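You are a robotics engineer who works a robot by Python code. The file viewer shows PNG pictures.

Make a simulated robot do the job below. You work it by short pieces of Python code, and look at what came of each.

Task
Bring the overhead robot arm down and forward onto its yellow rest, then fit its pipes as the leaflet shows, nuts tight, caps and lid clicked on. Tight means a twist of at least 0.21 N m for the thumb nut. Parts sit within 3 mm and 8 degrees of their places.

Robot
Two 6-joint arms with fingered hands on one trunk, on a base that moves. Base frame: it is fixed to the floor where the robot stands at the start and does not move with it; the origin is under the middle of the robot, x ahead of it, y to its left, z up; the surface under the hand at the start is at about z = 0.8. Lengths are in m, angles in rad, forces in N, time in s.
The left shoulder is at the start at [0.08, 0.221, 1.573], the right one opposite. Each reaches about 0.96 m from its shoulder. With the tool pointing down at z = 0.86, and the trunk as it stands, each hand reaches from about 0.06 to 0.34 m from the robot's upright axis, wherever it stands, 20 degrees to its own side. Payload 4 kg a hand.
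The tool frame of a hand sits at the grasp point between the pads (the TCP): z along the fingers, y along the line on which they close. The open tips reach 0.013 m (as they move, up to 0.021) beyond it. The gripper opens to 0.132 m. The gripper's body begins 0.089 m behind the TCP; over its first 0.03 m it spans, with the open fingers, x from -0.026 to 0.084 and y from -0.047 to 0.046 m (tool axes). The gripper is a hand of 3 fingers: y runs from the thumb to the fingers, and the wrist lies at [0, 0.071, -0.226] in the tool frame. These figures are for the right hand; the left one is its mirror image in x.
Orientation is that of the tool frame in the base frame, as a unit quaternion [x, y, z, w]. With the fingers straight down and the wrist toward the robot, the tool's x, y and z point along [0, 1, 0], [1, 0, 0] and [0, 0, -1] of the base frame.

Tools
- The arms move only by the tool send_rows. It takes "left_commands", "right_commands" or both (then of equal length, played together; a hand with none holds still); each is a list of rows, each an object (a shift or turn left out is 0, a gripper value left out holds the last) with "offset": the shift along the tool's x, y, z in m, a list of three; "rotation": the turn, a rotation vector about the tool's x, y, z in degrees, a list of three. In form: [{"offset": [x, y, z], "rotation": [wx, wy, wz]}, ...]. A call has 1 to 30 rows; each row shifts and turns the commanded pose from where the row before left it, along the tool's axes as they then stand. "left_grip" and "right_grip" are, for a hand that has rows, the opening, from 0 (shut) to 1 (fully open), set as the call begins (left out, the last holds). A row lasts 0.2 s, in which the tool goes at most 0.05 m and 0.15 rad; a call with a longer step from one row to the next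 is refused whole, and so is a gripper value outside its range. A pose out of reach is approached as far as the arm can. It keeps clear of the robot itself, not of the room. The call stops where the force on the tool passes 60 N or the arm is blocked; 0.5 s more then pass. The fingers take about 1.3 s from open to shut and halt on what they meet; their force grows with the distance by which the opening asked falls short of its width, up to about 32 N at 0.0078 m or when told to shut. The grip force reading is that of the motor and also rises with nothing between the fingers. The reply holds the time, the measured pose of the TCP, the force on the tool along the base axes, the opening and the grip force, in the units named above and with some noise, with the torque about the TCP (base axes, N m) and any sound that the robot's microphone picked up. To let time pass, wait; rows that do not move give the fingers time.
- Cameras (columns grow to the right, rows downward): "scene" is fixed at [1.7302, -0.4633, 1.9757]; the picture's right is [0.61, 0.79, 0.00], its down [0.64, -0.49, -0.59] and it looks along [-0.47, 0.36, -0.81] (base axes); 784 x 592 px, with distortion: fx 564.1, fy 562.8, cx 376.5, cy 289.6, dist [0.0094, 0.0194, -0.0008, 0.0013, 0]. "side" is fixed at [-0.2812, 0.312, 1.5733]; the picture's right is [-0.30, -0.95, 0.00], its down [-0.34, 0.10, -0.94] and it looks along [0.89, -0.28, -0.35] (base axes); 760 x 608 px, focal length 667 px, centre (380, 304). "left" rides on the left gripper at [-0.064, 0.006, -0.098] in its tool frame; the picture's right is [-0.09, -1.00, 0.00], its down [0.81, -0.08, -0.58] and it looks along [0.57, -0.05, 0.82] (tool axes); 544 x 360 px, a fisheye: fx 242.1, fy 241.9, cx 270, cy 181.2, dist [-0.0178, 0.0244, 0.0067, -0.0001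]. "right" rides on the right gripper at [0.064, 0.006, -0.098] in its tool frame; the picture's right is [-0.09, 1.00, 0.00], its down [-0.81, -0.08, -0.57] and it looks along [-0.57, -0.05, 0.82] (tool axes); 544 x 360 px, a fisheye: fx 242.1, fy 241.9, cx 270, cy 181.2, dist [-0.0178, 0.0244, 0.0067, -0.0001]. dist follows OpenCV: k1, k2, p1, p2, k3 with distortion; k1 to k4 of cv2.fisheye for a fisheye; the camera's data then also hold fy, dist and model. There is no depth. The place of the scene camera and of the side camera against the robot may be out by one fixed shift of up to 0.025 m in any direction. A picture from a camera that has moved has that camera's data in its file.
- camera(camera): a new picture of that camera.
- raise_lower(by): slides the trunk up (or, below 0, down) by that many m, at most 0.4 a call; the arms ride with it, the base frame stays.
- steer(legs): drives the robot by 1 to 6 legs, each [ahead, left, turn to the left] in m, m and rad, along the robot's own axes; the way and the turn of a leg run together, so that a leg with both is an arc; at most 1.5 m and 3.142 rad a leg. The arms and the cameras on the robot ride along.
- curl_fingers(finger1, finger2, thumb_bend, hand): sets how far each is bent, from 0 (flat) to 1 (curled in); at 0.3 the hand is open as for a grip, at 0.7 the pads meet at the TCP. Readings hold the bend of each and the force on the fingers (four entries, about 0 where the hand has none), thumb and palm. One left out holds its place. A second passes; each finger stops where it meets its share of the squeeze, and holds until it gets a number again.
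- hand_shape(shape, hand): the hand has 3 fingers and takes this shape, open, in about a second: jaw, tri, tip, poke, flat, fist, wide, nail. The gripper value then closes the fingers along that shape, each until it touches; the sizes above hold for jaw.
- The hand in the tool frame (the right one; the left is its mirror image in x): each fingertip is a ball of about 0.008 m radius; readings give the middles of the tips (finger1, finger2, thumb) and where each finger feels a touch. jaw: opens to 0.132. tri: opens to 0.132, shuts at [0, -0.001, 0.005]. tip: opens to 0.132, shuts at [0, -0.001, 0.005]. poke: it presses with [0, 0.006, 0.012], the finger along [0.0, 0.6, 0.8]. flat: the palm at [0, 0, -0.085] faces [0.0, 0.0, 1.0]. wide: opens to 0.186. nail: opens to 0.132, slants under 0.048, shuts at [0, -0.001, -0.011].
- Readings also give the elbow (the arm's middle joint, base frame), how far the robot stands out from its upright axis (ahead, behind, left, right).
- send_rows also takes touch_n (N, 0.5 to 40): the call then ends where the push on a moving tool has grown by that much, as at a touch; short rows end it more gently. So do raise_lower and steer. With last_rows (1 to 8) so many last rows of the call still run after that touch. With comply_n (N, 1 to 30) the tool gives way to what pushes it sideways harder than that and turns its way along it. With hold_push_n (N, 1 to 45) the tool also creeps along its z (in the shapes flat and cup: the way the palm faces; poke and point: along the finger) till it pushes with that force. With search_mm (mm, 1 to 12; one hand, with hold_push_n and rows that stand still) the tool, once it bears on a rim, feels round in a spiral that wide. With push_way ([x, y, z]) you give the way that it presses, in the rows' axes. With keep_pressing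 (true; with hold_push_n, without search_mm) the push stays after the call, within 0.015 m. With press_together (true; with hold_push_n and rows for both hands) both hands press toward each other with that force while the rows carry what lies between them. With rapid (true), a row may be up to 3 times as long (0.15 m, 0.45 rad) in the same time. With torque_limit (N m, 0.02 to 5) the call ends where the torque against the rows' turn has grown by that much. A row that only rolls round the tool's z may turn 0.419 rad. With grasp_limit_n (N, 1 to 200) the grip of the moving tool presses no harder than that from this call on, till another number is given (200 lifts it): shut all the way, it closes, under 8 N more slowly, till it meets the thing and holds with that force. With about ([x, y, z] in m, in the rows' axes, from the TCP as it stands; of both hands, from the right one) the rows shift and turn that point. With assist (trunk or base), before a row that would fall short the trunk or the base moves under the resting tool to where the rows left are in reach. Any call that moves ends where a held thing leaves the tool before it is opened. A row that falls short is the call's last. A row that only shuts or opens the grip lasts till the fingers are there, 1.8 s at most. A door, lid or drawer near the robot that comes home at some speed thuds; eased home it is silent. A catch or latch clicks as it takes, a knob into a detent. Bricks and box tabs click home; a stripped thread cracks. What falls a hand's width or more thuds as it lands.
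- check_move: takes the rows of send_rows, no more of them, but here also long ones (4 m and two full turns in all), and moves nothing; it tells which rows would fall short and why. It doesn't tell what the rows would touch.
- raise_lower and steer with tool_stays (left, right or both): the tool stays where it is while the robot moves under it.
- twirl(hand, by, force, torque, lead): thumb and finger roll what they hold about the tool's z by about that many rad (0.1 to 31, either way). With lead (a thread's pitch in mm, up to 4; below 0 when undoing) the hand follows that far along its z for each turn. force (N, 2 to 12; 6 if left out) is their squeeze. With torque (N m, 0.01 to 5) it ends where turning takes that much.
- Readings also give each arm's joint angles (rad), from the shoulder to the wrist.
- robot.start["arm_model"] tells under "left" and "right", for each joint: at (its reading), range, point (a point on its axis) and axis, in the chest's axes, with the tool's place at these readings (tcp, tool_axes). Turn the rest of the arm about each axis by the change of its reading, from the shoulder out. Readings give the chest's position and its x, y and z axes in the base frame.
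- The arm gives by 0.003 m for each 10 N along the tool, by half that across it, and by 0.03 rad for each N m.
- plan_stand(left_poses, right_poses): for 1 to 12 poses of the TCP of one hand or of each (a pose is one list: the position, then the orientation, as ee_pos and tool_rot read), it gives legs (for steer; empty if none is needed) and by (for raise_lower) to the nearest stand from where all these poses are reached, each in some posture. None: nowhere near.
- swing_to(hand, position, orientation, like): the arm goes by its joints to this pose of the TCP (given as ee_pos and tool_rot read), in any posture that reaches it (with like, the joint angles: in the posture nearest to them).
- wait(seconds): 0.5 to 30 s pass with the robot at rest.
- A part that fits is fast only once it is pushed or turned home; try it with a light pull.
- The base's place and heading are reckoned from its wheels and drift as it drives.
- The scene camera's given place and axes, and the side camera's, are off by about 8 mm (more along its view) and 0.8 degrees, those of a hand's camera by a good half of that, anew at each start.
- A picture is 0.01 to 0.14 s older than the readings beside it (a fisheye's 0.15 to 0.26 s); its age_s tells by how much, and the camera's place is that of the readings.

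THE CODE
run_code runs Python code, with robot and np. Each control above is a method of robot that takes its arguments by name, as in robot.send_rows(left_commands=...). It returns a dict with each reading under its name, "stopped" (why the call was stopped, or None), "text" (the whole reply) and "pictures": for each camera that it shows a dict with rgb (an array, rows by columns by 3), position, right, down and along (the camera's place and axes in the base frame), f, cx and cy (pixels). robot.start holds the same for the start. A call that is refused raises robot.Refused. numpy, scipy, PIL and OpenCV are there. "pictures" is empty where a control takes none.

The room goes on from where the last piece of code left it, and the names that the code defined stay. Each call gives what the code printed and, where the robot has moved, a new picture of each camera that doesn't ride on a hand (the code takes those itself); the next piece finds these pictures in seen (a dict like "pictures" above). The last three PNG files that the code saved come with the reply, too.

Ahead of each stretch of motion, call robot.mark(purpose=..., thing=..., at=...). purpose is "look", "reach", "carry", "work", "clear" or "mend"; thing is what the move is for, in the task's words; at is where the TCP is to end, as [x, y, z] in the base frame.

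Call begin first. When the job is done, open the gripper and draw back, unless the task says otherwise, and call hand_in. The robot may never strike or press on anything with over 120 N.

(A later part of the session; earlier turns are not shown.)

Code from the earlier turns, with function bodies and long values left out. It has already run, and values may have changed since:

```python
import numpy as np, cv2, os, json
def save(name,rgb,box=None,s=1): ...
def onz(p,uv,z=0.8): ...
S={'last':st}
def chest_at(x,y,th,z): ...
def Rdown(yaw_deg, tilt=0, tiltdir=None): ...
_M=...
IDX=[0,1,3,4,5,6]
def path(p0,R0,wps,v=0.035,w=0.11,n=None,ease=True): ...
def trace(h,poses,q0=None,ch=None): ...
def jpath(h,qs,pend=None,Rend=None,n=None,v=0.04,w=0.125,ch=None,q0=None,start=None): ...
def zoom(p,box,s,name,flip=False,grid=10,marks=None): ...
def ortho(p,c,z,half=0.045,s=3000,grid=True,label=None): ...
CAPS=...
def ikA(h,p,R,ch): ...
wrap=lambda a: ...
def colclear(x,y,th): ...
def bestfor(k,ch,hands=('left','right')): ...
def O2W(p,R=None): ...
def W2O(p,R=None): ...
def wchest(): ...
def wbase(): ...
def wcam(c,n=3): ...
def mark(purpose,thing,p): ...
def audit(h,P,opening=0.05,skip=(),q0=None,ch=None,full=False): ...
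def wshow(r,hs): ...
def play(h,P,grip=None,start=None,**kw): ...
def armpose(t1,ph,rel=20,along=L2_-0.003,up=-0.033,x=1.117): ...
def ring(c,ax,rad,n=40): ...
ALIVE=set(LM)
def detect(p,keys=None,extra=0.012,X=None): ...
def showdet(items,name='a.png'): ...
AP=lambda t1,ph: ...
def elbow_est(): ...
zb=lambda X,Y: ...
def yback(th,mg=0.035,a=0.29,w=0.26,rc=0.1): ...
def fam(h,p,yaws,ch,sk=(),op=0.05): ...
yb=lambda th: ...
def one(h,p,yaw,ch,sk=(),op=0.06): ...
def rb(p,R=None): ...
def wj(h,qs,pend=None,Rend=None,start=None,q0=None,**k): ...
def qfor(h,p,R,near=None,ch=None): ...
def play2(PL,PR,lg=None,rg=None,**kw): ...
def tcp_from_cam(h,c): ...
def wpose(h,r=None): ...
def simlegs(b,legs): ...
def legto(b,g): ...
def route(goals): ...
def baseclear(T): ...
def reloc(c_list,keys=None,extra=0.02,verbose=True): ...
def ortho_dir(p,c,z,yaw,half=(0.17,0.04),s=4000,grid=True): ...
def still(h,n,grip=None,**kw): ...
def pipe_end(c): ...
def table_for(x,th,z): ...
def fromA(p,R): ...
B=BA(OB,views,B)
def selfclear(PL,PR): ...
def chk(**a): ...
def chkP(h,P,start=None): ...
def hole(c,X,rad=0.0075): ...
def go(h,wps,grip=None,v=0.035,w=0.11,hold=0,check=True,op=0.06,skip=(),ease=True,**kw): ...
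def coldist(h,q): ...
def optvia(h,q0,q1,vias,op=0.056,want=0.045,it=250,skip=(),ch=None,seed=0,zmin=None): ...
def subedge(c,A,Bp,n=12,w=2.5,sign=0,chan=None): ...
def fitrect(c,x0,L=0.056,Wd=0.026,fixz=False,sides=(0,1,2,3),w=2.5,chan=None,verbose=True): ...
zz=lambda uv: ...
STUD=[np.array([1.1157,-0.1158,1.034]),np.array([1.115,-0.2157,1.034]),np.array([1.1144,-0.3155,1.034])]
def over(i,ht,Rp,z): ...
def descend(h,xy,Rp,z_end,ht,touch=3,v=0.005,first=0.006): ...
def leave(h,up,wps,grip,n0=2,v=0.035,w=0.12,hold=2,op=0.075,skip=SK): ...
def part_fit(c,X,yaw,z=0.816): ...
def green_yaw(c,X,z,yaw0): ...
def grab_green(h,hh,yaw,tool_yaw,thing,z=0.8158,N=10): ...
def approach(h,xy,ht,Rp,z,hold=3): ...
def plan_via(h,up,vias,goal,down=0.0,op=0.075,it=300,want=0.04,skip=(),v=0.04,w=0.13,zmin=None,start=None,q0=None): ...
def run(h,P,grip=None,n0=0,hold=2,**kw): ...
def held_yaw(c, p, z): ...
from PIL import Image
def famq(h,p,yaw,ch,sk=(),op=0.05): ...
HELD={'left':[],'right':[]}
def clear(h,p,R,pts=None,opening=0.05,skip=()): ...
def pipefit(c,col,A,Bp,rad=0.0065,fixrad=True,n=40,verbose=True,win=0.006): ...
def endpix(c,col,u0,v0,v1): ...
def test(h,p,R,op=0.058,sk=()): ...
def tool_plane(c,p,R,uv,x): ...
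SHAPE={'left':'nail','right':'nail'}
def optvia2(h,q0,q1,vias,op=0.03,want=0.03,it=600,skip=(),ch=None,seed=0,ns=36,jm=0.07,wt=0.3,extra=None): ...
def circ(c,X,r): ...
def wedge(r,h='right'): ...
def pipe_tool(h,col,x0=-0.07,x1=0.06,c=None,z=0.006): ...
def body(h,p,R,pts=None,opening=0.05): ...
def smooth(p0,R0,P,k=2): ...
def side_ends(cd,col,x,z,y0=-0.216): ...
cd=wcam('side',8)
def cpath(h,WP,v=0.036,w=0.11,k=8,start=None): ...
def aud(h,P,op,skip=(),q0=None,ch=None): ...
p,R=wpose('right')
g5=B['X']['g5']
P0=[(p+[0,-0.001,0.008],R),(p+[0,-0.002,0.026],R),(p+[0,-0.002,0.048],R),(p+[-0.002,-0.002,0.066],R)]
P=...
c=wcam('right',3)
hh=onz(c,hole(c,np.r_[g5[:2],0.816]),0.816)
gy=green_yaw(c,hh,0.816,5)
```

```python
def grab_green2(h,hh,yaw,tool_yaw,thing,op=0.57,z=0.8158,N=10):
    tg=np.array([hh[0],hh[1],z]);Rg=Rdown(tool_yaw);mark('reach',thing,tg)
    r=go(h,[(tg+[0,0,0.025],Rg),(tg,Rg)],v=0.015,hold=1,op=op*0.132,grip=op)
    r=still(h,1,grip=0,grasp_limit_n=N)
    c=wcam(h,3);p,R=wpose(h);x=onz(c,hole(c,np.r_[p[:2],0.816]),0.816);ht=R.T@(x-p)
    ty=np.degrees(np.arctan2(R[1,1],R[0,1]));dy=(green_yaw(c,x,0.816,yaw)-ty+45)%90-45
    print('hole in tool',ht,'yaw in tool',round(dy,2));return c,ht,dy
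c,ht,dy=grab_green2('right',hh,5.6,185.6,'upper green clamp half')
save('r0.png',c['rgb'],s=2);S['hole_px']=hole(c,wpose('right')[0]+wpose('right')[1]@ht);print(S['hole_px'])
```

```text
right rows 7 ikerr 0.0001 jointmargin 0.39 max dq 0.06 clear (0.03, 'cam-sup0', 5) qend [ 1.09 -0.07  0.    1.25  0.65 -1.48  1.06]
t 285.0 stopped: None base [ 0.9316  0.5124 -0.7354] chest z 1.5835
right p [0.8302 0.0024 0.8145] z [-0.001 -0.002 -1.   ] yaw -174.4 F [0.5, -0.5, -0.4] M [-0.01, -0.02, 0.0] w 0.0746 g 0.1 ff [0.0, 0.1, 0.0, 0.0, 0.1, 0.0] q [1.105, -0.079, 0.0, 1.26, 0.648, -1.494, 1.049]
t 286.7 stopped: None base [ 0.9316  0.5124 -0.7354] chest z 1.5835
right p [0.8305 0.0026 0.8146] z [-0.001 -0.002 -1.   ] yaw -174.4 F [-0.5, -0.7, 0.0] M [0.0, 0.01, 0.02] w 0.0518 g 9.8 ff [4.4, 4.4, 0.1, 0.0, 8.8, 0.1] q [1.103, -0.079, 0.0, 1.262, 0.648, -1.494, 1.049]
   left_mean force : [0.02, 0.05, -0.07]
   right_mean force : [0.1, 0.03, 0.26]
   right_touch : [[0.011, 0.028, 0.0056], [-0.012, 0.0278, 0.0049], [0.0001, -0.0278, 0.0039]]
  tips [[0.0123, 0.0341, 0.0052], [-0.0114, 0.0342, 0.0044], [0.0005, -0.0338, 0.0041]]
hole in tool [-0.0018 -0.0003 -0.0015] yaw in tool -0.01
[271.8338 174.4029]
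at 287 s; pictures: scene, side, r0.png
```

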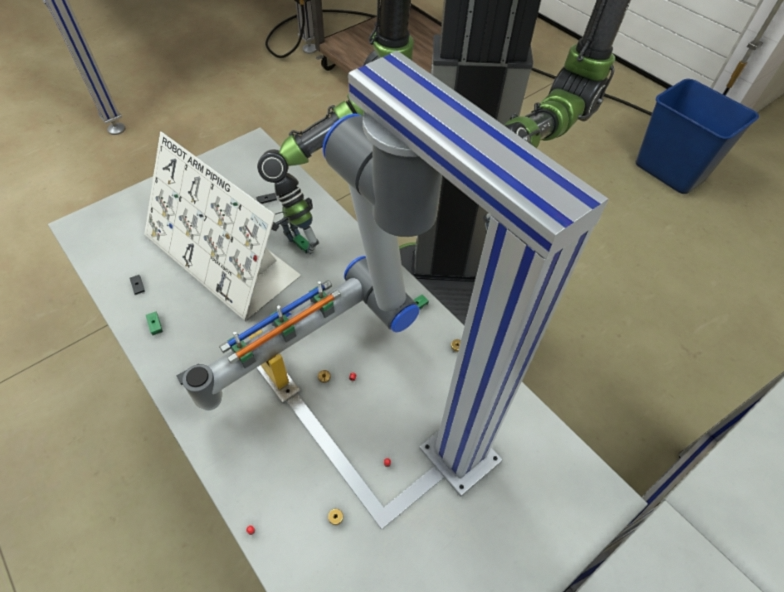

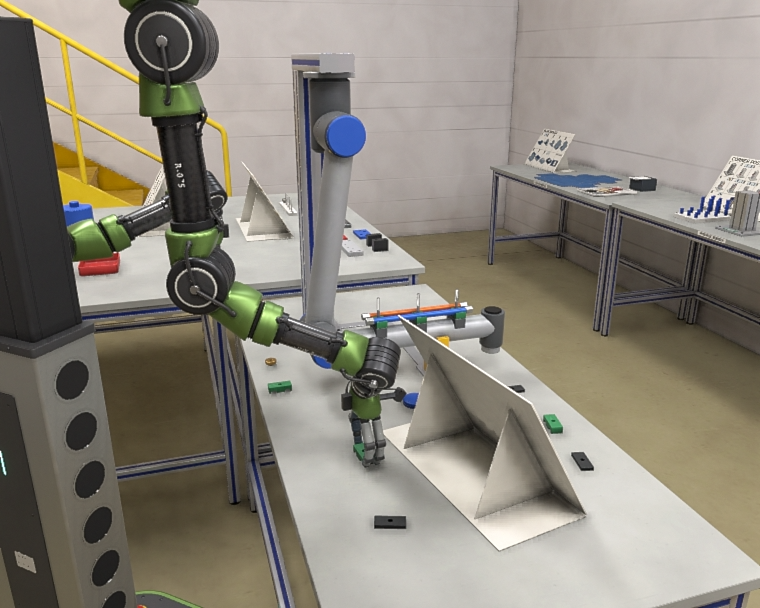

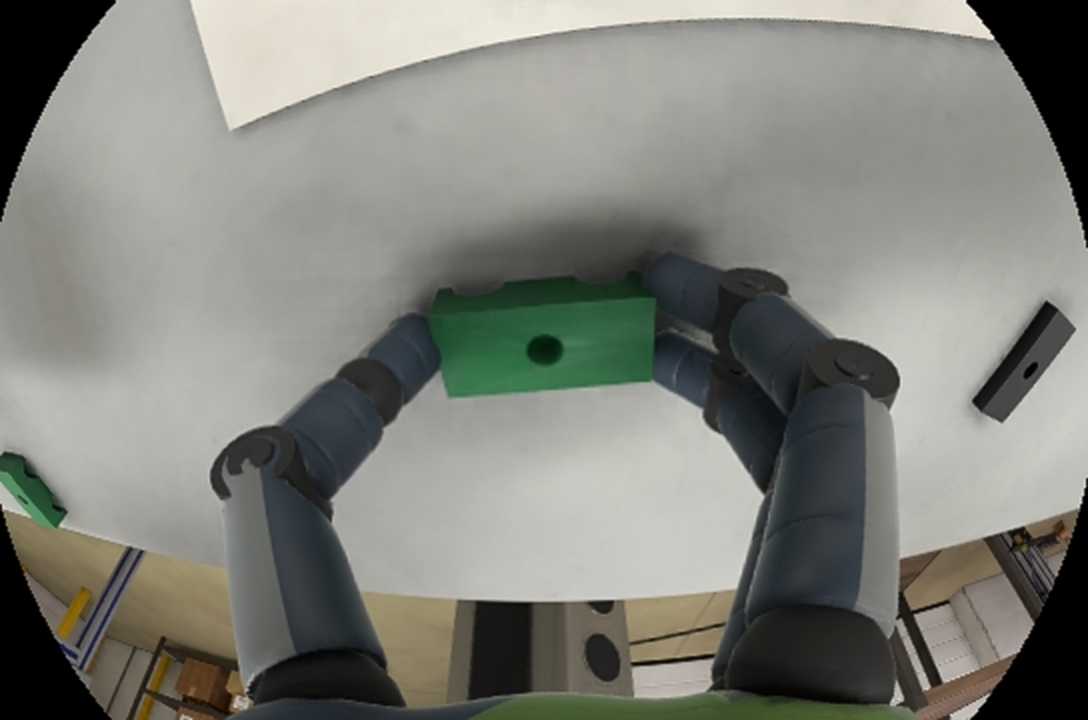

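```python
import linecache
ks=[k for k in linecache.cache if k.startswith('code')];ks.sort(key=lambda s:int(s[4:]))
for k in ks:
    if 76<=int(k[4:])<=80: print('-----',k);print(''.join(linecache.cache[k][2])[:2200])
x=fitrect(c,np.r_[wpose('right')[0]+wpose('right')[1]@ht,np.radians(5.6)]);p,R=wpose('right');print(R.T@(x[:3]-p))
```

```text
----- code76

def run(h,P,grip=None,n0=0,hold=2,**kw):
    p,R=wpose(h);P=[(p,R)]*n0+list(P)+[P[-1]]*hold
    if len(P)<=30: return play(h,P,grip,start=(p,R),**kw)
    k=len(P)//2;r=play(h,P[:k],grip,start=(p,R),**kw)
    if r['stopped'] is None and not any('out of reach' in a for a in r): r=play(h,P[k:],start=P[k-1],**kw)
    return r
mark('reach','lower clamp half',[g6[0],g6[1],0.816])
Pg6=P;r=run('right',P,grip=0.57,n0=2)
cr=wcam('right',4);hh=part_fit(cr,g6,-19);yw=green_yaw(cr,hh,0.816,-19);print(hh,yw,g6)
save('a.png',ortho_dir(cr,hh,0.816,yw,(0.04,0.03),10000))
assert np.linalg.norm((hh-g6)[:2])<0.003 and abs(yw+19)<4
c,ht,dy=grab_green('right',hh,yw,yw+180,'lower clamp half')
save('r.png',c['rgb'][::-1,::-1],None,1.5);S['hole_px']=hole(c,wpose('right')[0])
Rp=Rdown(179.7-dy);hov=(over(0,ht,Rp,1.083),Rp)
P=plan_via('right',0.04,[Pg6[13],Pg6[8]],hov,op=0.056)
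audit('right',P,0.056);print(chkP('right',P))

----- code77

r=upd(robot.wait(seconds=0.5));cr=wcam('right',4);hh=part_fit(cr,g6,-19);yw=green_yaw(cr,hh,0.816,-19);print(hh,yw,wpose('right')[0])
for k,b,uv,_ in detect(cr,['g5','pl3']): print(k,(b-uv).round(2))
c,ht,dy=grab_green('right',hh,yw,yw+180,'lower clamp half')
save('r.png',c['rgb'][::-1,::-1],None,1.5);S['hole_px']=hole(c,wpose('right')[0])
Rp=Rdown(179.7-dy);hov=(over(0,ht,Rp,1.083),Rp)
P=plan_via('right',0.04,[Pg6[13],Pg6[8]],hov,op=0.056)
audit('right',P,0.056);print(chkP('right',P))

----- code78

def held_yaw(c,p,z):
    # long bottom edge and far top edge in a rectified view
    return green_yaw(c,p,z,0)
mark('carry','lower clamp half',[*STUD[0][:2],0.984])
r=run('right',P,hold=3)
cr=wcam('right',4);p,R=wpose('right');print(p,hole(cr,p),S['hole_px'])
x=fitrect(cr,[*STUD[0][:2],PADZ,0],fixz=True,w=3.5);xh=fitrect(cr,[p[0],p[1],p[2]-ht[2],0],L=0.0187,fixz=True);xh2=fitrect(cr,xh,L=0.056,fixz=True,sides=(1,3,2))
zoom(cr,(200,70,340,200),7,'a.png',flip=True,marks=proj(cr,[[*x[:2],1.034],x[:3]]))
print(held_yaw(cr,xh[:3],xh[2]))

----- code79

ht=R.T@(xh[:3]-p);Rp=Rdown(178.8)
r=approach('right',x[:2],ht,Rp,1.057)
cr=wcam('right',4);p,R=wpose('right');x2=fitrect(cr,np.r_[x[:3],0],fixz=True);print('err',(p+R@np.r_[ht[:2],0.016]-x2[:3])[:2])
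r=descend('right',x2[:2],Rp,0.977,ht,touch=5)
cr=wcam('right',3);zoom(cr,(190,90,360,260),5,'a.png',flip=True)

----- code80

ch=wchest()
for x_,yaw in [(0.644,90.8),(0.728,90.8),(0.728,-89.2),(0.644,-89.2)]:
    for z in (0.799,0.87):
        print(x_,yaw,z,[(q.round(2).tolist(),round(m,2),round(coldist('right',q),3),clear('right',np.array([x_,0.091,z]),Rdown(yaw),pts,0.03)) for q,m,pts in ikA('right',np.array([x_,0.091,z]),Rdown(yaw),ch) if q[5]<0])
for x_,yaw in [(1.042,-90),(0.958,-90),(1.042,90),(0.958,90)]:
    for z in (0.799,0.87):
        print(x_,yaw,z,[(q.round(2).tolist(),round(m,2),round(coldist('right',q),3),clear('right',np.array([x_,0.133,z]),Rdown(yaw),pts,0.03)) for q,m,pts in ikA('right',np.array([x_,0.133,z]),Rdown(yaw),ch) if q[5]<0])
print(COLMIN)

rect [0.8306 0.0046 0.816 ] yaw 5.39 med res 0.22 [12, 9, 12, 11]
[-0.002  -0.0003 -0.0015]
at 287 s; pictures: none, as the robot has not moved
```

```python
ht=np.array([-0.0019,-0.0003,-0.0015]);Rp=Rdown(179.7);hv=over(0,ht,Rp,1.083)
HELD['right']=[((0,y,0.006),0.016) for y in (-0.018,0,0.018)]
P0=[(p+[0,0,0.008],R),(p+[0.002,0.002,0.028],R)]
P=P0+cpath('right',[((0.855,0.018,0.91),185),((0.93,0.028,0.985),184),((1.01,-0.03,1.07),182),((1.075,-0.095,1.092),180),(hv,Rp)],start=P0[-1])
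aud('right',P,0.052,skip=('heldtable',));assert chkP('right',P)
mark('carry','upper green clamp half',[*STUD[0][:2],0.997])
r=run('right',P,hold=3)
def ring(im,s,rad,c=(0,0),col=(255,0,255)):
    H,W=im.shape[:2];im=np.ascontiguousarray(im)
    for t in np.linspace(0,2*np.pi,24,endpoint=False): cv2.circle(im,(int(round(W/2-.5+(c[0]+rad*np.cos(t))*s)),int(round(H/2-.5-(c[1]+rad*np.sin(t))*s))),1,col,-1)
    cv2.drawMarker(im,(int(W/2+c[0]*s),int(H/2-c[1]*s)),col,cv2.MARKER_CROSS,7,1);return im
def studview(c,xy,zs=((1.034,0.004),(0.983,0.0046)),name='o.png',half=0.018,s=14000):
    Image.fromarray(np.hstack([ring(ortho(c,xy,z,half,s,grid=False),s,rd) for z,rd in zs])).save(name)
c=wcam('right',4);p,R=wpose('right');print(hole(c,p+R@ht),S['hole_px'])
studview(c,STUD[0][:2]);save('r0.png',c['rgb'],s=2)
```

```text
right 17 clear [31, 38, 45, 60, 50, 40, 37, 42, 56, 71, 60, 58, 67, 55, 37, 30, 26] (0.026, 'held-s1') ikerr 0.0001 jm 0.31 col 0.104 dq 0.14 qend [ 0.38  0.25  0.    1.66  0.61 -1.56  2.14]
t 290.8 stopped: None base [ 0.9316  0.5124 -0.7354] chest z 1.5831
right p [ 1.1131 -0.1161  1.0852] z [ 0.003  0.003 -1.   ] yaw 179.8 F [-0.4, -0.2, 0.1] M [0.01, -0.02, 0.0] w 0.0513 g 9.4 ff [4.4, 4.5, 0.0, 0.0, 9.0, 0.1] q [0.384, 0.236, 0.0, 1.696, 0.62, -1.578, 2.147]
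   left_mean force : [-0.2, 0.16, 0.13]
   right_mean force : [0.2, -0.36, -0.4]
   right_touch : [[0.0113, 0.0281, 0.0059], [-0.012, 0.0278, 0.0048], [-0.0004, -0.0275, 0.0041]]
[272.4117 173.9418] [271.8338 174.4029]
at 291 s; pictures: scene, side, o.png, r0.png
```

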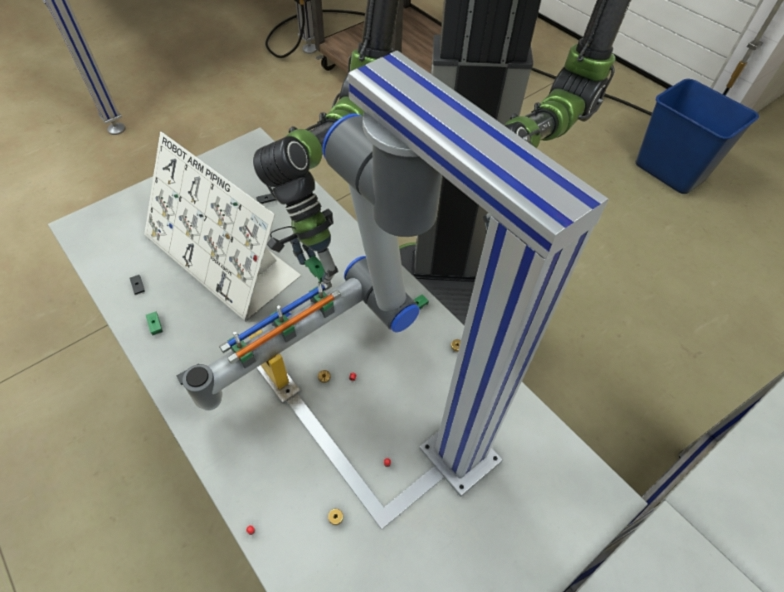

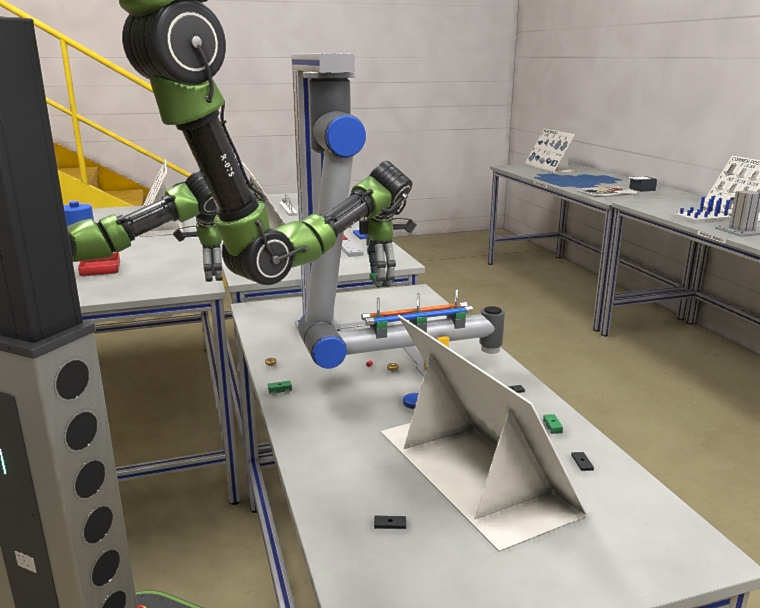

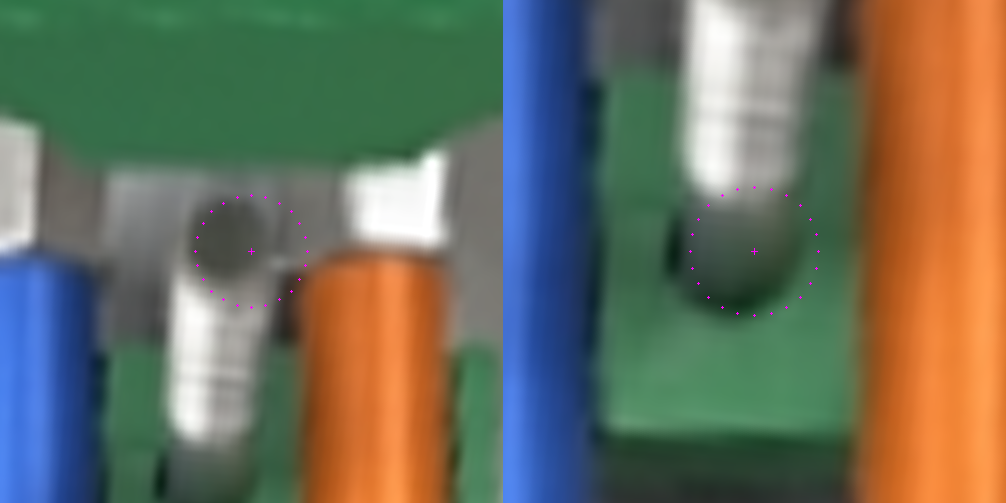

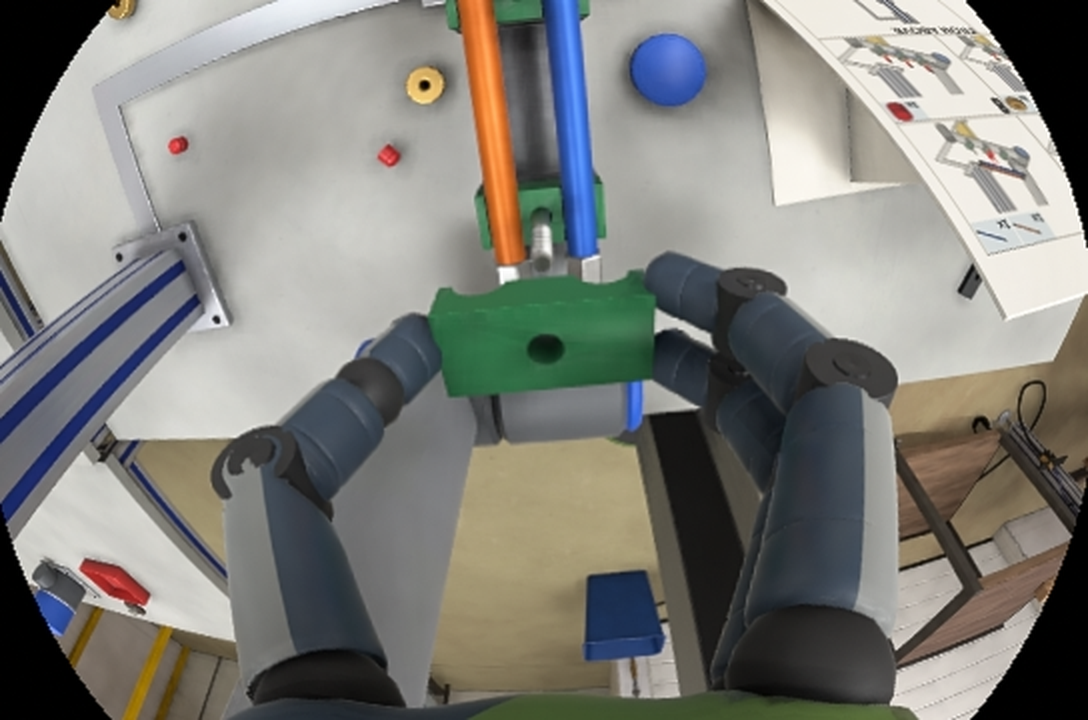

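```python
xy=np.array([1.1143,-0.1155]);ht=np.array([-0.0016,0.0,-0.0015])
r=approach('right',xy,ht,Rp,1.056,hold=2)
c=wcam('right',4);p,R=wpose('right');hp=p+R@np.r_[ht[:2],0.013];print('hole bottom',hp)
studview(c,hp[:2],zs=((1.0195,0.004),(0.983,0.0046)))
```

```text
right rows 6 ikerr 0.0 jointmargin 0.45 max dq 0.03 clear (0.045, 'hand-upper', 0) qend [ 0.38  0.23  0.    1.61  0.61 -1.5   2.1 ]
t 292.1 stopped: None base [ 0.9316  0.5124 -0.7354] chest z 1.5831
right p [ 1.1166 -0.1188  1.0557] z [-0.003 -0.001 -1.   ] yaw 179.8 F [0.1, 0.5, 0.2] M [-0.02, -0.01, 0.03] w 0.0513 g 10.2 ff [4.5, 4.6, 0.0, 0.0, 9.0, 0.0] q [0.379, 0.223, 0.0, 1.625, 0.613, -1.504, 2.1]
   left_mean force : [0.12, 0.33, 0.12]
   right_mean force : [0.25, 0.35, -0.43]
   right_touch : [[0.011, 0.0276, 0.0047], [-0.0118, 0.028, 0.0049], [-0.0005, -0.0278, 0.0042]]
hole bottom [ 1.1166 -0.1172  1.0427]
at 292 s; pictures: scene, side, o.png
```

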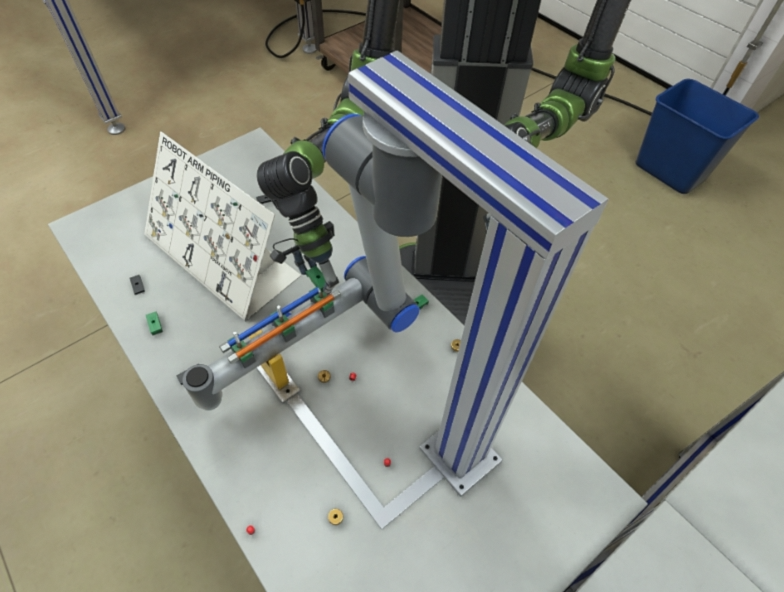

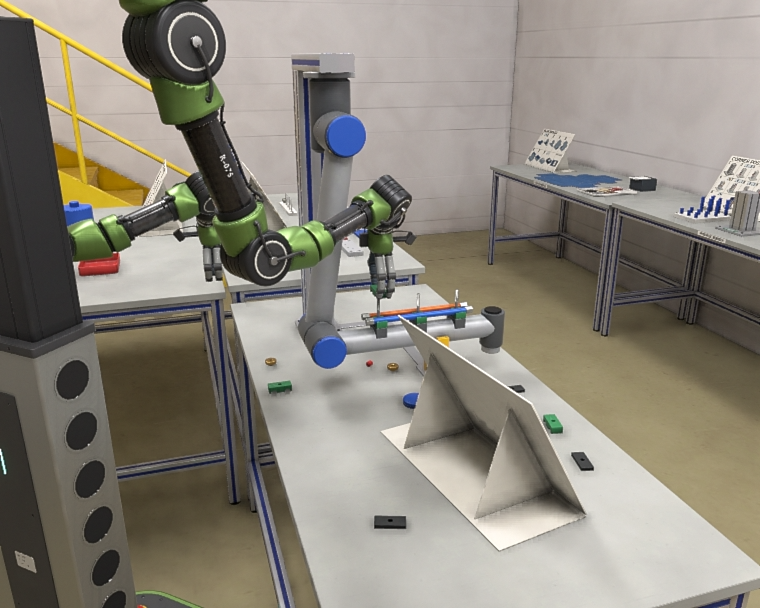

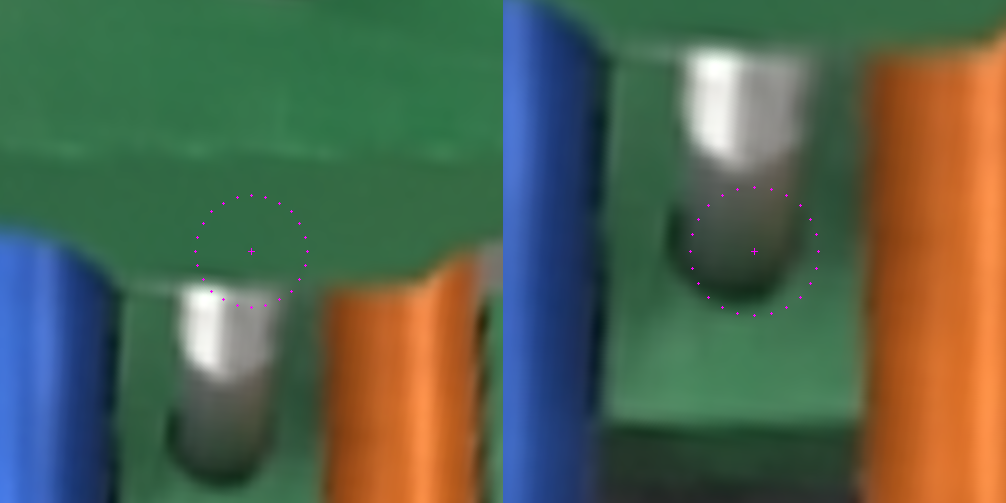

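```python
def slide(h,d,z_end,touch=5,first=0.005,v=0.005,Rn=None):
    p,R=wpose(h);Rn=R if Rn is None else Rn;a=p[:2]+d
    P=[(np.r_[a,p[2]-first*0.4],Rn),(np.r_[a,p[2]-first],Rn)];P+=path(*P[-1],[(np.r_[a,z_end],Rn)],v=v,ease=False)
    return play(h,P,start=(p,R),touch_n=touch)
r=slide('right',np.array([-0.0012,0.0008]),0.991)
c=wcam('right',3);save('r0.png',c['rgb'],s=2);cd=wcam('side',6);zoom(cd,(350,280,490,340),8,'d.png')
```

```text
t 295.6 stopped: stopped in row 14 (right hand): the force on the tool changed by as much as was asked; the commanded pose now lies on the row's line, as far along as the tool got base [ 0.9315  0.5124 -0.7354] chest z 1.583
right p [ 1.1144 -0.1181  0.9984] z [-0.003  0.001 -1.   ] yaw 179.7 F [-0.4, 1.5, 1.9] M [0.02, -0.08, -0.01] w 0.0515 g 9.5 ff [4.9, 4.7, 0.0, 0.1, 9.7, 0.0] q [0.38, 0.209, 0.0, 1.477, 0.625, -1.375, 2.004]
   right_touch : [[0.0116, 0.0285, 0.005], [-0.0109, 0.0281, 0.0052], [-0.0008, -0.0282, 0.0038]]
   stopped in row 14 (right hand) : the force on the tool changed by as much as was asked; the commanded pose now lies on the row's line, as far along as the tool got
at 296 s; pictures: scene, side, r0.png, d.png
```

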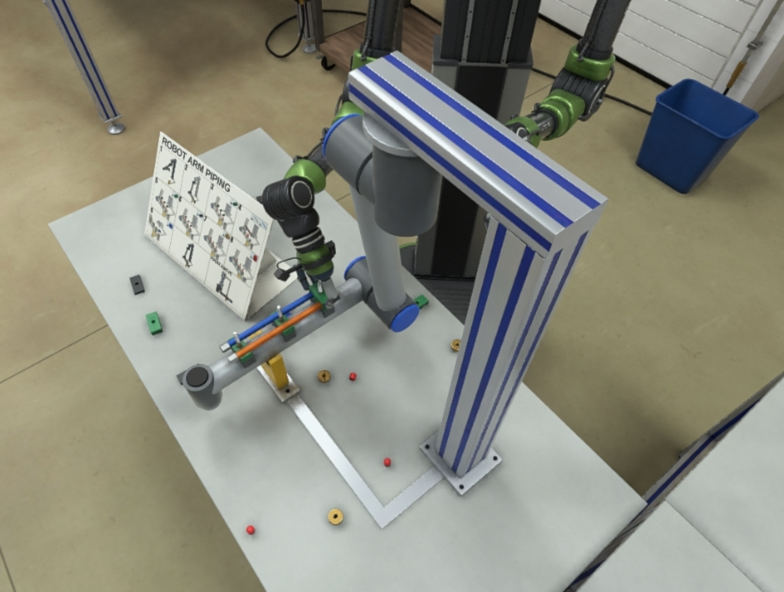

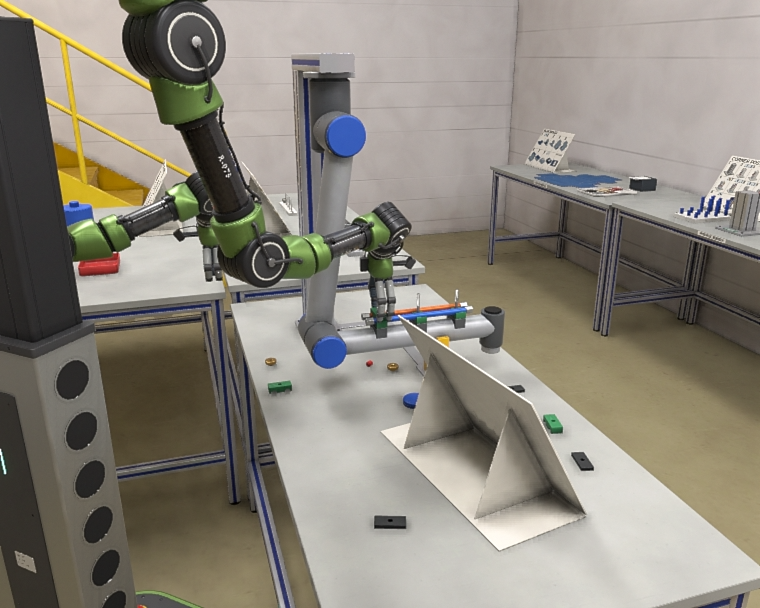

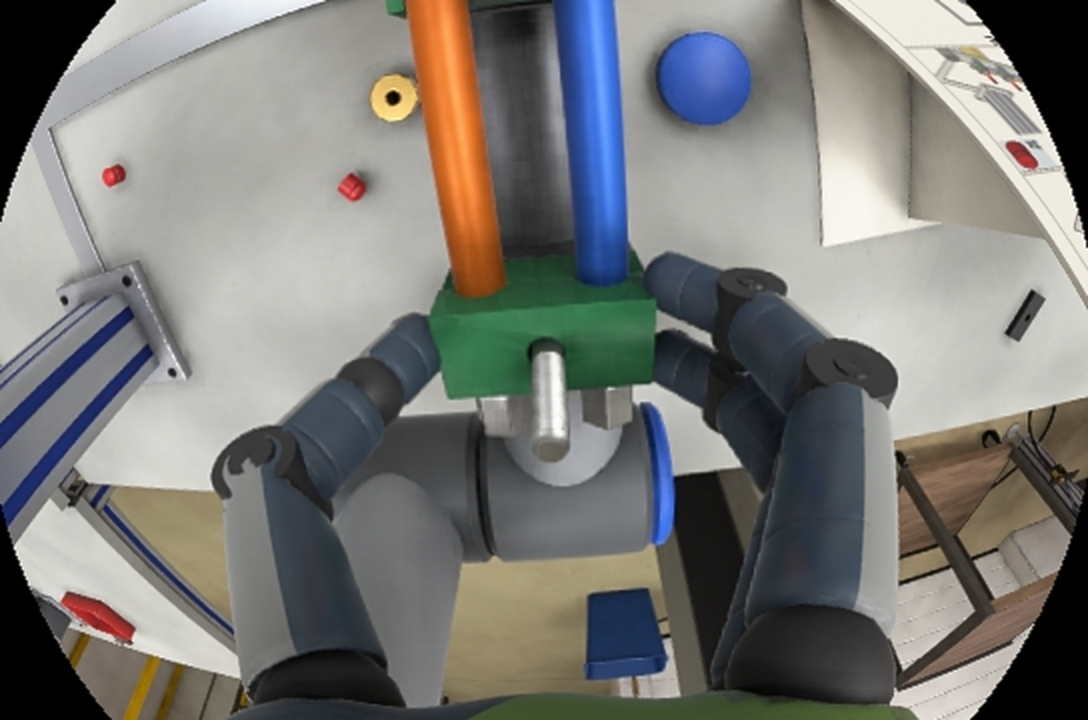

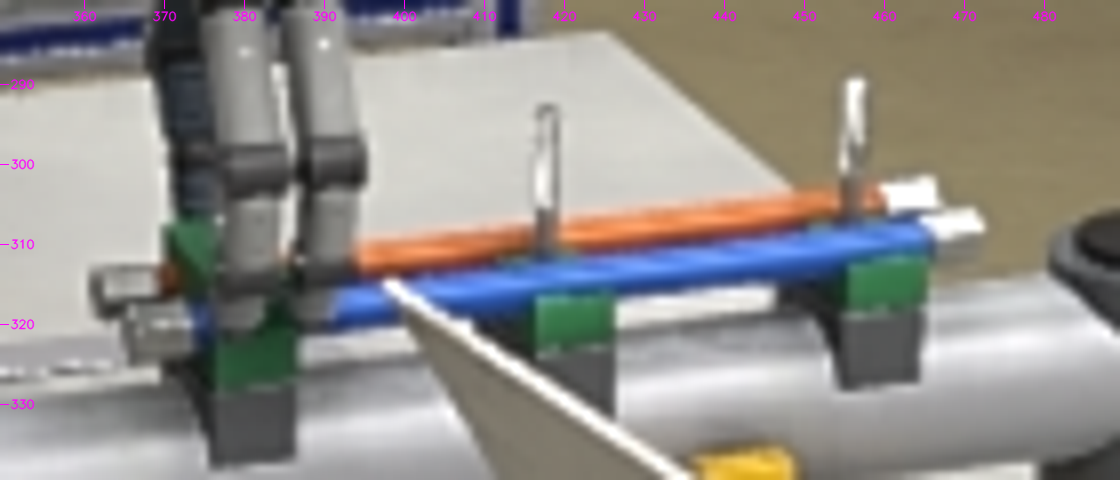

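```python
HELD['right']=[]
B['X']['cap1']=np.array([1.2354,-0.1297,0.808]);B['X']['lid']=np.array([1.010,-0.1725,0.808]);ALIVE.discard('g5')
print(_M['right'][5].round(2).tolist())
def marg(h,p,R,ch):
    best=(-1,None)
    for q,mg,pts in ikA(h,np.array(p,float),R,ch):
        if q[5]>0: continue
        m=min(mg,(coldist(h,q)-0.07)*5,(q[3]-0.35))
        if m>best[0]: best=(m,q)
    return best
def task(h,xy,zs,yaws,ch):
    out=[]
    for y in yaws:
        ms=[marg(h,(*xy,z),Rdown(y),ch) for z in zs];out.append((round(min(m for m,_ in ms),2),y,None if ms[0][1] is None else round(ms[0][1][6],1)))
    return max(out,key=lambda t:t[0])
ANY=range(-180,180,30)
TL=[('s2 x',STUD[1][:2],(0.99,1.075),(90,-90)),('s3 x',STUD[2][:2],(0.99,1.075),(90,-90)),('g1',(0.817,-0.426),(0.816,0.88),(78,-102,-12,168)),('pl1',(0.678,-0.408),(0.8,0.87),(78,-102)),('pl2',(0.996,-0.421),(0.8,0.87),(-4,176))]
TR=[('s1 x',STUD[0][:2],(0.99,1.075),(90,-90))]
res=[]
for x0 in np.arange(0.9,1.21,0.05):
  for y0 in np.arange(-0.95,-0.64,0.05):
    for th in (75,90,105):
      for zc in (1.5,1.58):
        ch=chest_at(x0,y0,np.radians(th),zc);m=[]
        for h,TT in (('left',TL),('right',TR)):
            for n,xy,zs,ys in TT:
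                t=task(h,xy,zs,ys,ch);m.append(t)
                if t[0]<0: break
            if m[-1][0]<0: break
        res.append((min(t[0] for t in m),round(x0,2),round(y0,2),th,zc,m))
res.sort(key=lambda t:-t[0])
for t in res[:12]: print(t)
```

```text
[[-1.87, 1.87], [-1.15, 2.16], [0.0, 0.0], [0.03, 2.57], [-2.86, 2.86], [-2.01, 2.01], [-3.0, 3.0]]
(np.float64(0.29), np.float64(1.15), np.float64(-0.75), 105, 1.58, [(np.float64(0.29), -90, np.float64(-2.6)), (np.float64(0.36), -90, np.float64(-2.6)), (np.float64(0.35), -12, np.float64(-1.6)), (np.float64(0.64), -102, np.float64(1.7)), (np.float64(0.45), 176, np.float64(1.3)), (np.float64(0.35), -90, np.float64(-2.6))])
(np.float64(0.28), np.float64(1.1), np.float64(-0.7), 105, 1.58, [(np.float64(0.42), -90, np.float64(-2.5)), (np.float64(0.51), -90, np.float64(-2.4)), (np.float64(0.31), -12, np.float64(-1.4)), (np.float64(0.29), -102, np.float64(1.7)), (np.float64(0.39), 176, np.float64(1.4)), (np.float64(0.28), -90, np.float64(-2.6))])
(np.float64(0.27), np.float64(1.1), np.float64(-0.8), 90, 1.58, [(np.float64(0.36), -90, np.float64(-2.5)), (np.float64(0.44), -90, np.float64(-2.5)), (np.float64(0.3), -12, np.float64(-1.5)), (np.float64(0.48), -102, np.float64(1.8)), (np.float64(0.42), 176, np.float64(1.3)), (np.float64(0.27), -90, np.float64(-2.6))])
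(np.float64(0.27), np.float64(1.15), np.float64(-0.8), 90, 1.58, [(np.float64(0.27), -90, np.float64(-2.7)), (np.float64(0.34), -90, np.float64(-2.6)), (np.float64(0.28), -12, np.float64(-1.6)), (np.float64(0.65), -102, np.float64(1.7)), (np.float64(0.39), 176, np.float64(1.2)), (np.float64(0.37), -90, np.float64(-2.5))])
(np.float64(0.27), np.float64(1.15), np.float64(-0.8), 105, 1.58, [(np.float64(0.27), -90, np.float64(-2.7)), (np.float64(0.32), -90, np.float64(-2.6)), (np.float64(0.53), -12, np.float64(-1.5)), (np.float64(0.55), -102, np.float64(1.7)), (np.float64(0.57), 176, np.float64(1.2)), (np.float64(0.32), -90, np.float64(-2.6))])
(np.float64(0.26), np.float64(1.15), np.float64(-0.85), 105, 1.58, [(np.float64(0.26), -90, np.float64(-2.7)), (np.float64(0.28), -90, np.float64(-2.6)), (np.float64(0.67), -12, np.float64(-1.5)), (np.float64(0.31), -102, np.float64(1.7)), (np.float64(0.45), 176, np.float64(1.2)), (np.float64(0.31), -90, np.float64(-2.6))])
(np.float64(0.26), np.float64(1.15), np.float64(-0.7), 75, 1.58, [(np.float64(0.35), -90, np.float64(-2.6)), (np.float64(0.27), -90, np.float64(-2.3)), (np.float64(0.26), -102, np.float64(1.4)), (np.float64(0.33), -102, np.float64(1.3)), (np.float64(0.31), -4, np.float64(-0.8)), (np.float64(0.4), -90, np.float64(-2.5))])
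(np.float64(0.25), np.float64(1.1), np.float64(-0.75), 105, 1.58, [(np.float64(0.38), -90, np.float64(-2.5)), (np.float64(0.46), -90, np.float64(-2.4)), (np.float64(0.38), -12, np.float64(-1.4)), (np.float64(0.47), -102, np.float64(1.8)), (np.float64(0.47), 176, np.float64(1.4)), (np.float64(0.25), -90, np.float64(-2.7))])
(np.float64(0.23), np.float64(1.1), np.float64(-0.8), 105, 1.58, [(np.float64(0.36), -90, np.float64(-2.5)), (np.float64(0.41), -90, np.float64(-2.5)), (np.float64(0.52), -12, np.float64(-1.4)), (np.float64(0.68), -102, np.float64(1.9)), (np.float64(0.63), 176, np.float64(1.3)), (np.float64(0.23), -90, np.float64(-2.7))])
(np.float64(0.23), np.float64(1.15), np.float64(-0.75), 105, 1.5, [(np.float64(0.23), -90, np.float64(-2.7)), (np.float64(0.28), -90, np.float64(-2.6)), (np.float64(0.31), -12, np.float64(-1.7)), (np.float64(0.56), -102, np.float64(1.9)), (np.float64(0.39), 176, np.float64(1.4)), (np.float64(0.28), -90, np.float64(-2.7))])
(np.float64(0.22), np.float64(1.05), np.float64(-0.65), 75, 1.58, [(np.float64(0.5), -90, np.float64(-2.2)), (np.float64(0.38), -90, np.float64(-2.0)), (np.float64(0.27), -102, np.float64(1.3)), (np.float64(0.23), -102, np.float64(1.2)), (np.float64(0.34), 176, np.float64(1.6)), (np.float64(0.22), -90, np.float64(-2.7))])
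(np.float64(0.22), np.float64(1.15), np.float64(-0.7), 105, 1.58, [(np.float64(0.32), -90, np.float64(-2.6)), (np.float64(0.42), -90, np.float64(-2.5)), (np.float64(0.22), -12, np.float64(-1.6)), (np.float64(0.48), -102, np.float64(1.6)), (np.float64(0.33), 176, np.float64(1.3)), (np.float64(0.38), -90, np.float64(-2.5))])
at 296 s; pictures: none, as the robot has not moved
```

```python
for zc in (1.49,1.51,1.53):
    ch=chest_at(*wbase(),zc)
    for z in (0.801,0.87):
        print(zc,z,'L',test('left',(1.174,0.117,z),Rdown(180),op=0.04),'\n    R',test('right',(0.619,0.018,z),Rdown(161),op=0.04),test('right',(0.619,0.018,z),Rdown(-19),op=0.04))
ch=wchest()
c=wcam('right',3);cs=wcam('scene',6);cd=wcam('side',6)
Image.fromarray(np.hstack([ortho(cd,(1.174,0.117),0.816,0.05,4000),ortho(cs,(1.174,0.117),0.816,0.05,4000),ortho(cd,(0.619,0.018),0.806,0.05,4000)])).save('o.png')
```

```text
1.49 0.801 L [(0.62, (0.01, 'hand-elbow'), 0.262, [-0.91, 0.43, 0.0, 0.84, -0.71, -1.39, -1.32])] 
    R [(0.18, (0.062, 'hand-table'), 0.196, [1.69, 0.04, 0.0, 1.37, 0.6, -1.77, 1.06])] [(0.55, (0.062, 'hand-table'), 0.172, [1.32, -0.09, 0.0, 1.52, -0.71, -1.37, -1.59])]
1.49 0.87 L [(0.43, (0.021, 'hand-elbow'), 0.248, [-0.91, 0.35, 0.0, 1.17, -0.7, -1.58, -1.48])] 
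    R [(0.07, (0.107, 'cam-sup1'), 0.189, [1.69, 0.01, 0.0, 1.61, 0.64, -1.94, 1.19])] [(0.49, (0.082, 'wrist-leaf'), 0.164, [1.32, -0.12, 0.0, 1.75, -0.69, -1.52, -1.72])]
1.51 0.801 L [(0.67, (0.01, 'hand-elbow'), 0.271, [-0.91, 0.47, 0.0, 0.71, -0.72, -1.32, -1.26])] 
    R [(0.18, (0.062, 'hand-table'), 0.2, [1.69, 0.06, 0.0, 1.29, 0.6, -1.72, 1.03])] [(0.55, (0.062, 'hand-table'), 0.176, [1.32, -0.07, 0.0, 1.44, -0.72, -1.32, -1.55])]
1.51 0.87 L [(0.48, (0.021, 'hand-elbow'), 0.25, [-0.91, 0.37, 0.0, 1.09, -0.7, -1.53, -1.44])] 
    R [(0.12, (0.107, 'cam-sup1'), 0.19, [1.69, 0.01, 0.0, 1.55, 0.63, -1.89, 1.15])] [(0.53, (0.082, 'wrist-leaf'), 0.166, [1.32, -0.11, 0.0, 1.69, -0.69, -1.48, -1.69])]
1.53 0.801 L [(0.48, (0.01, 'hand-elbow'), 0.285, [-0.91, 0.54, 0.0, 0.51, -0.75, -1.23, -1.17])] 
    R [(0.18, (0.062, 'hand-table'), 0.205, [1.69, 0.08, 0.0, 1.21, 0.59, -1.66, 0.99])] [(0.55, (0.062, 'hand-table'), 0.181, [1.32, -0.05, 0.0, 1.36, -0.73, -1.27, -1.51])]
1.53 0.87 L [(0.53, (0.021, 'hand-elbow'), 0.254, [-0.91, 0.39, 0.0, 1.0, -0.7, -1.47, -1.4])] 
    R [(0.16, (0.107, 'cam-sup1'), 0.192, [1.69, 0.02, 0.0, 1.48, 0.62, -1.84, 1.12])] [(0.55, (0.082, 'wrist-leaf'), 0.167, [1.32, -0.11, 0.0, 1.62, -0.7, -1.43, -1.65])]
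at 296 s; pictures: o.png
```

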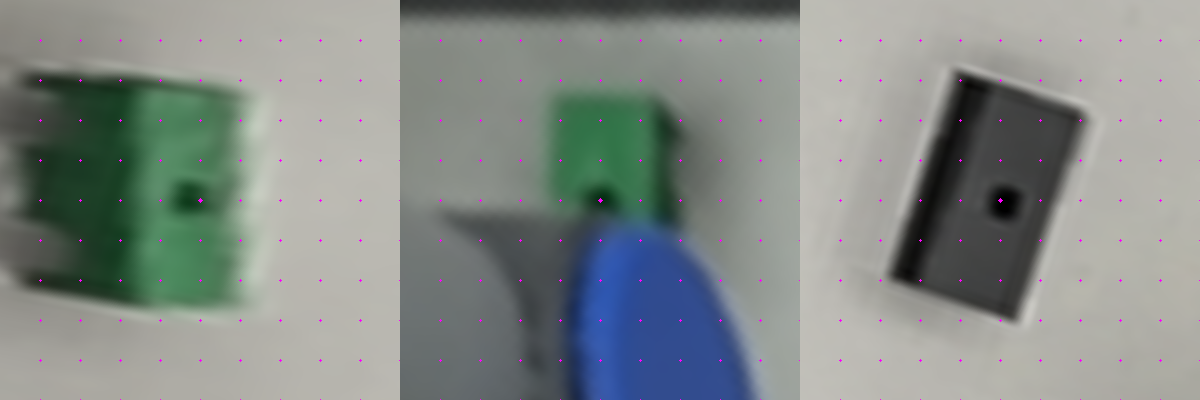

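```python
p,R=wpose('right');SHAPE['right']='nail'
P0=[(p+[0,0,0.022],R),(p+[0,0,0.05],R),(p+[-0.004,0.002,0.068],R)]
Hr=np.array([0.619,0.018,0.935])
for mid in ([((1.05,-0.07,1.075),195),((0.97,0.0,1.02),225),((0.87,0.03,0.965),262),((0.76,0.035,0.945),297),((0.67,0.028,0.938),325)],):
    PR=P0+cpath('right',mid+[(Hr,341)],start=P0[-1],v=0.04,w=0.135)
    aud('right',PR,0.04)
pl,Rl=wpose('left');Hl=np.array([1.174,0.122,0.937])
PL=cpath('left',[((1.22,0.17,0.985),179),(Hl,180)],v=0.02)
aud('left',PL,0.04)
PL=[(pl,Rl)]*(len(PR)-len(PL))+PL
print(selfclear(PL,PR),chkP('right',PR),chkP('left',PL))
```

```text
right 26 clear [14, 27, 40, 41, 41, 53, 57, 43, 35, 34, 39, 48, 59, 68, 76, 79, 81, 84, 87, 88, 91, 95, 100, 105, 107, 108] (0.014, 'fing-s1') ikerr 0.1354 jm 0.0 col 0.157 dq 0.23 qend [ 1.3  -0.1   0.    1.65 -0.7  -1.47 -1.66]
left 12 clear [192, 176, 161, 145, 130, 116, 101, 87, 73, 59, 48, 43] (0.043, 'fing-elbow') ikerr 0.0 jm 0.39 col 0.2 dq 0.1 qend [-0.9   0.37  0.    1.06 -0.7  -1.5  -1.43]
CHECK: right hand would fall short: row 9, 10, 11, 12, 13, 14, 15, 16, 17, 18, 19, 20, 21, 22, 23, 24, 25, 26 (row 9: joint 5 at its end (1 is at the shoulder); short by 0.019 m and 0.087 rad; another posture of the arm reaches the last pose; with assist the robot looks for a place from which the rows are in reach)
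right fingertips at the last pose, as now bent (base frame): [[0.644, 0.015, 0.93], [0.637, -0.008, 0.93], [0.575, 0.025, 0.931]]
0.16 False True
at 296 s; pictures: scene, side
```

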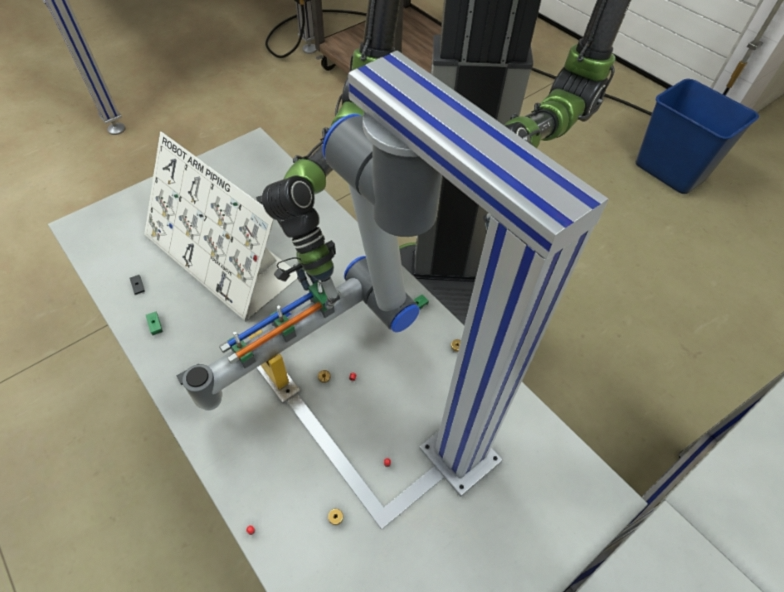

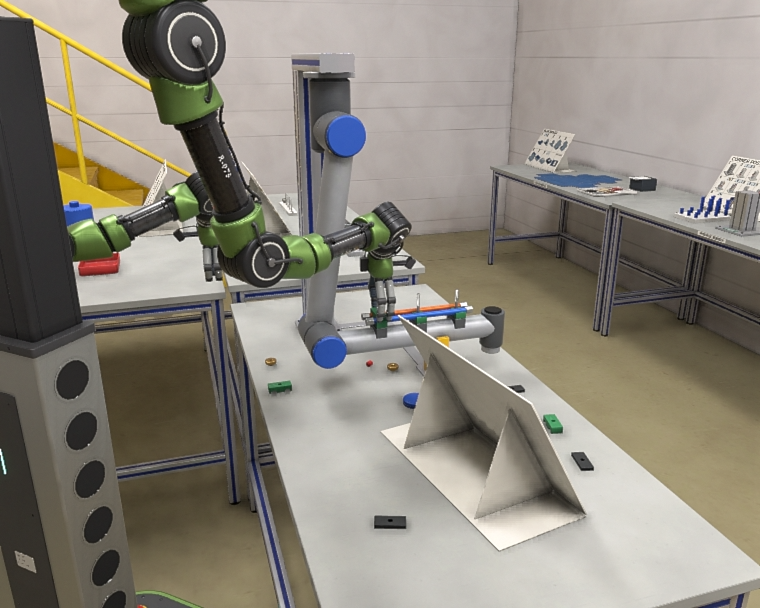

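```python
ch=wchest();qa=trace('right',P0,None,ch)[-1][0];Rr=Rdown(341);qb=qfor('right',Hr,Rr,near=[1.3,-0.1,0,1.65,-0.7,-1.47,-1.66])
V0=[np.array([0.62,-0.15,0,1.9,0.55,-1.75,1.3]),np.array([0.9,-0.28,0,1.95,0.1,-1.88,0.2]),np.array([1.15,-0.22,0,1.85,-0.45,-1.75,-0.9])]
V=optvia2('right',qa,qb,V0,op=0.04,want=0.045,it=600,ns=28,wt=0.1,jm=0.1,ch=ch)
Pb=jpath('right',list(V)+[qb],Hr,Rr,ch=ch,q0=qa,start=P0[-1],v=0.012,w=0.04)
PR=P0+path(*P0[-1],smooth(*P0[-1],Pb,6),v=0.04,w=0.142)
aud('right',PR,0.04);print(np.round([a for a,_ in PR[::3]],3))
PL=cpath('left',[((1.22,0.17,0.985),179),(Hl,180)],v=0.02);PL=[(pl,Rl)]*(len(PR)-len(PL))+PL
print(selfclear(PL,PR),chkP('right',PR),chkP('left',PL))
```

```text
cost 2.059 minclear 0.042
right 28 clear [14, 27, 40, 40, 42, 57, 71, 52, 42, 53, 62, 78, 97, 111, 117, 120, 122, 124, 125, 125, 125, 122, 119, 115, 113, 111, 109, 108] (0.014, 'fing-s1') ikerr 0.0 jm 0.1 col 0.09 dq 0.21 qend [ 1.3  -0.1   0.    1.65 -0.7  -1.47 -1.66]
[[ 1.114 -0.118  1.021]
 [ 1.095 -0.106  1.07 ]
 [ 1.005 -0.047  1.089]
 [ 0.915 -0.014  1.032]
 [ 0.824  0.026  0.975]
 [ 0.757  0.037  0.944]
 [ 0.686  0.027  0.928]
 [ 0.648  0.024  0.927]
 [ 0.631  0.022  0.93 ]
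 [ 0.619  0.018  0.935]]
0.16 True True
at 296 s; pictures: scene, side
```

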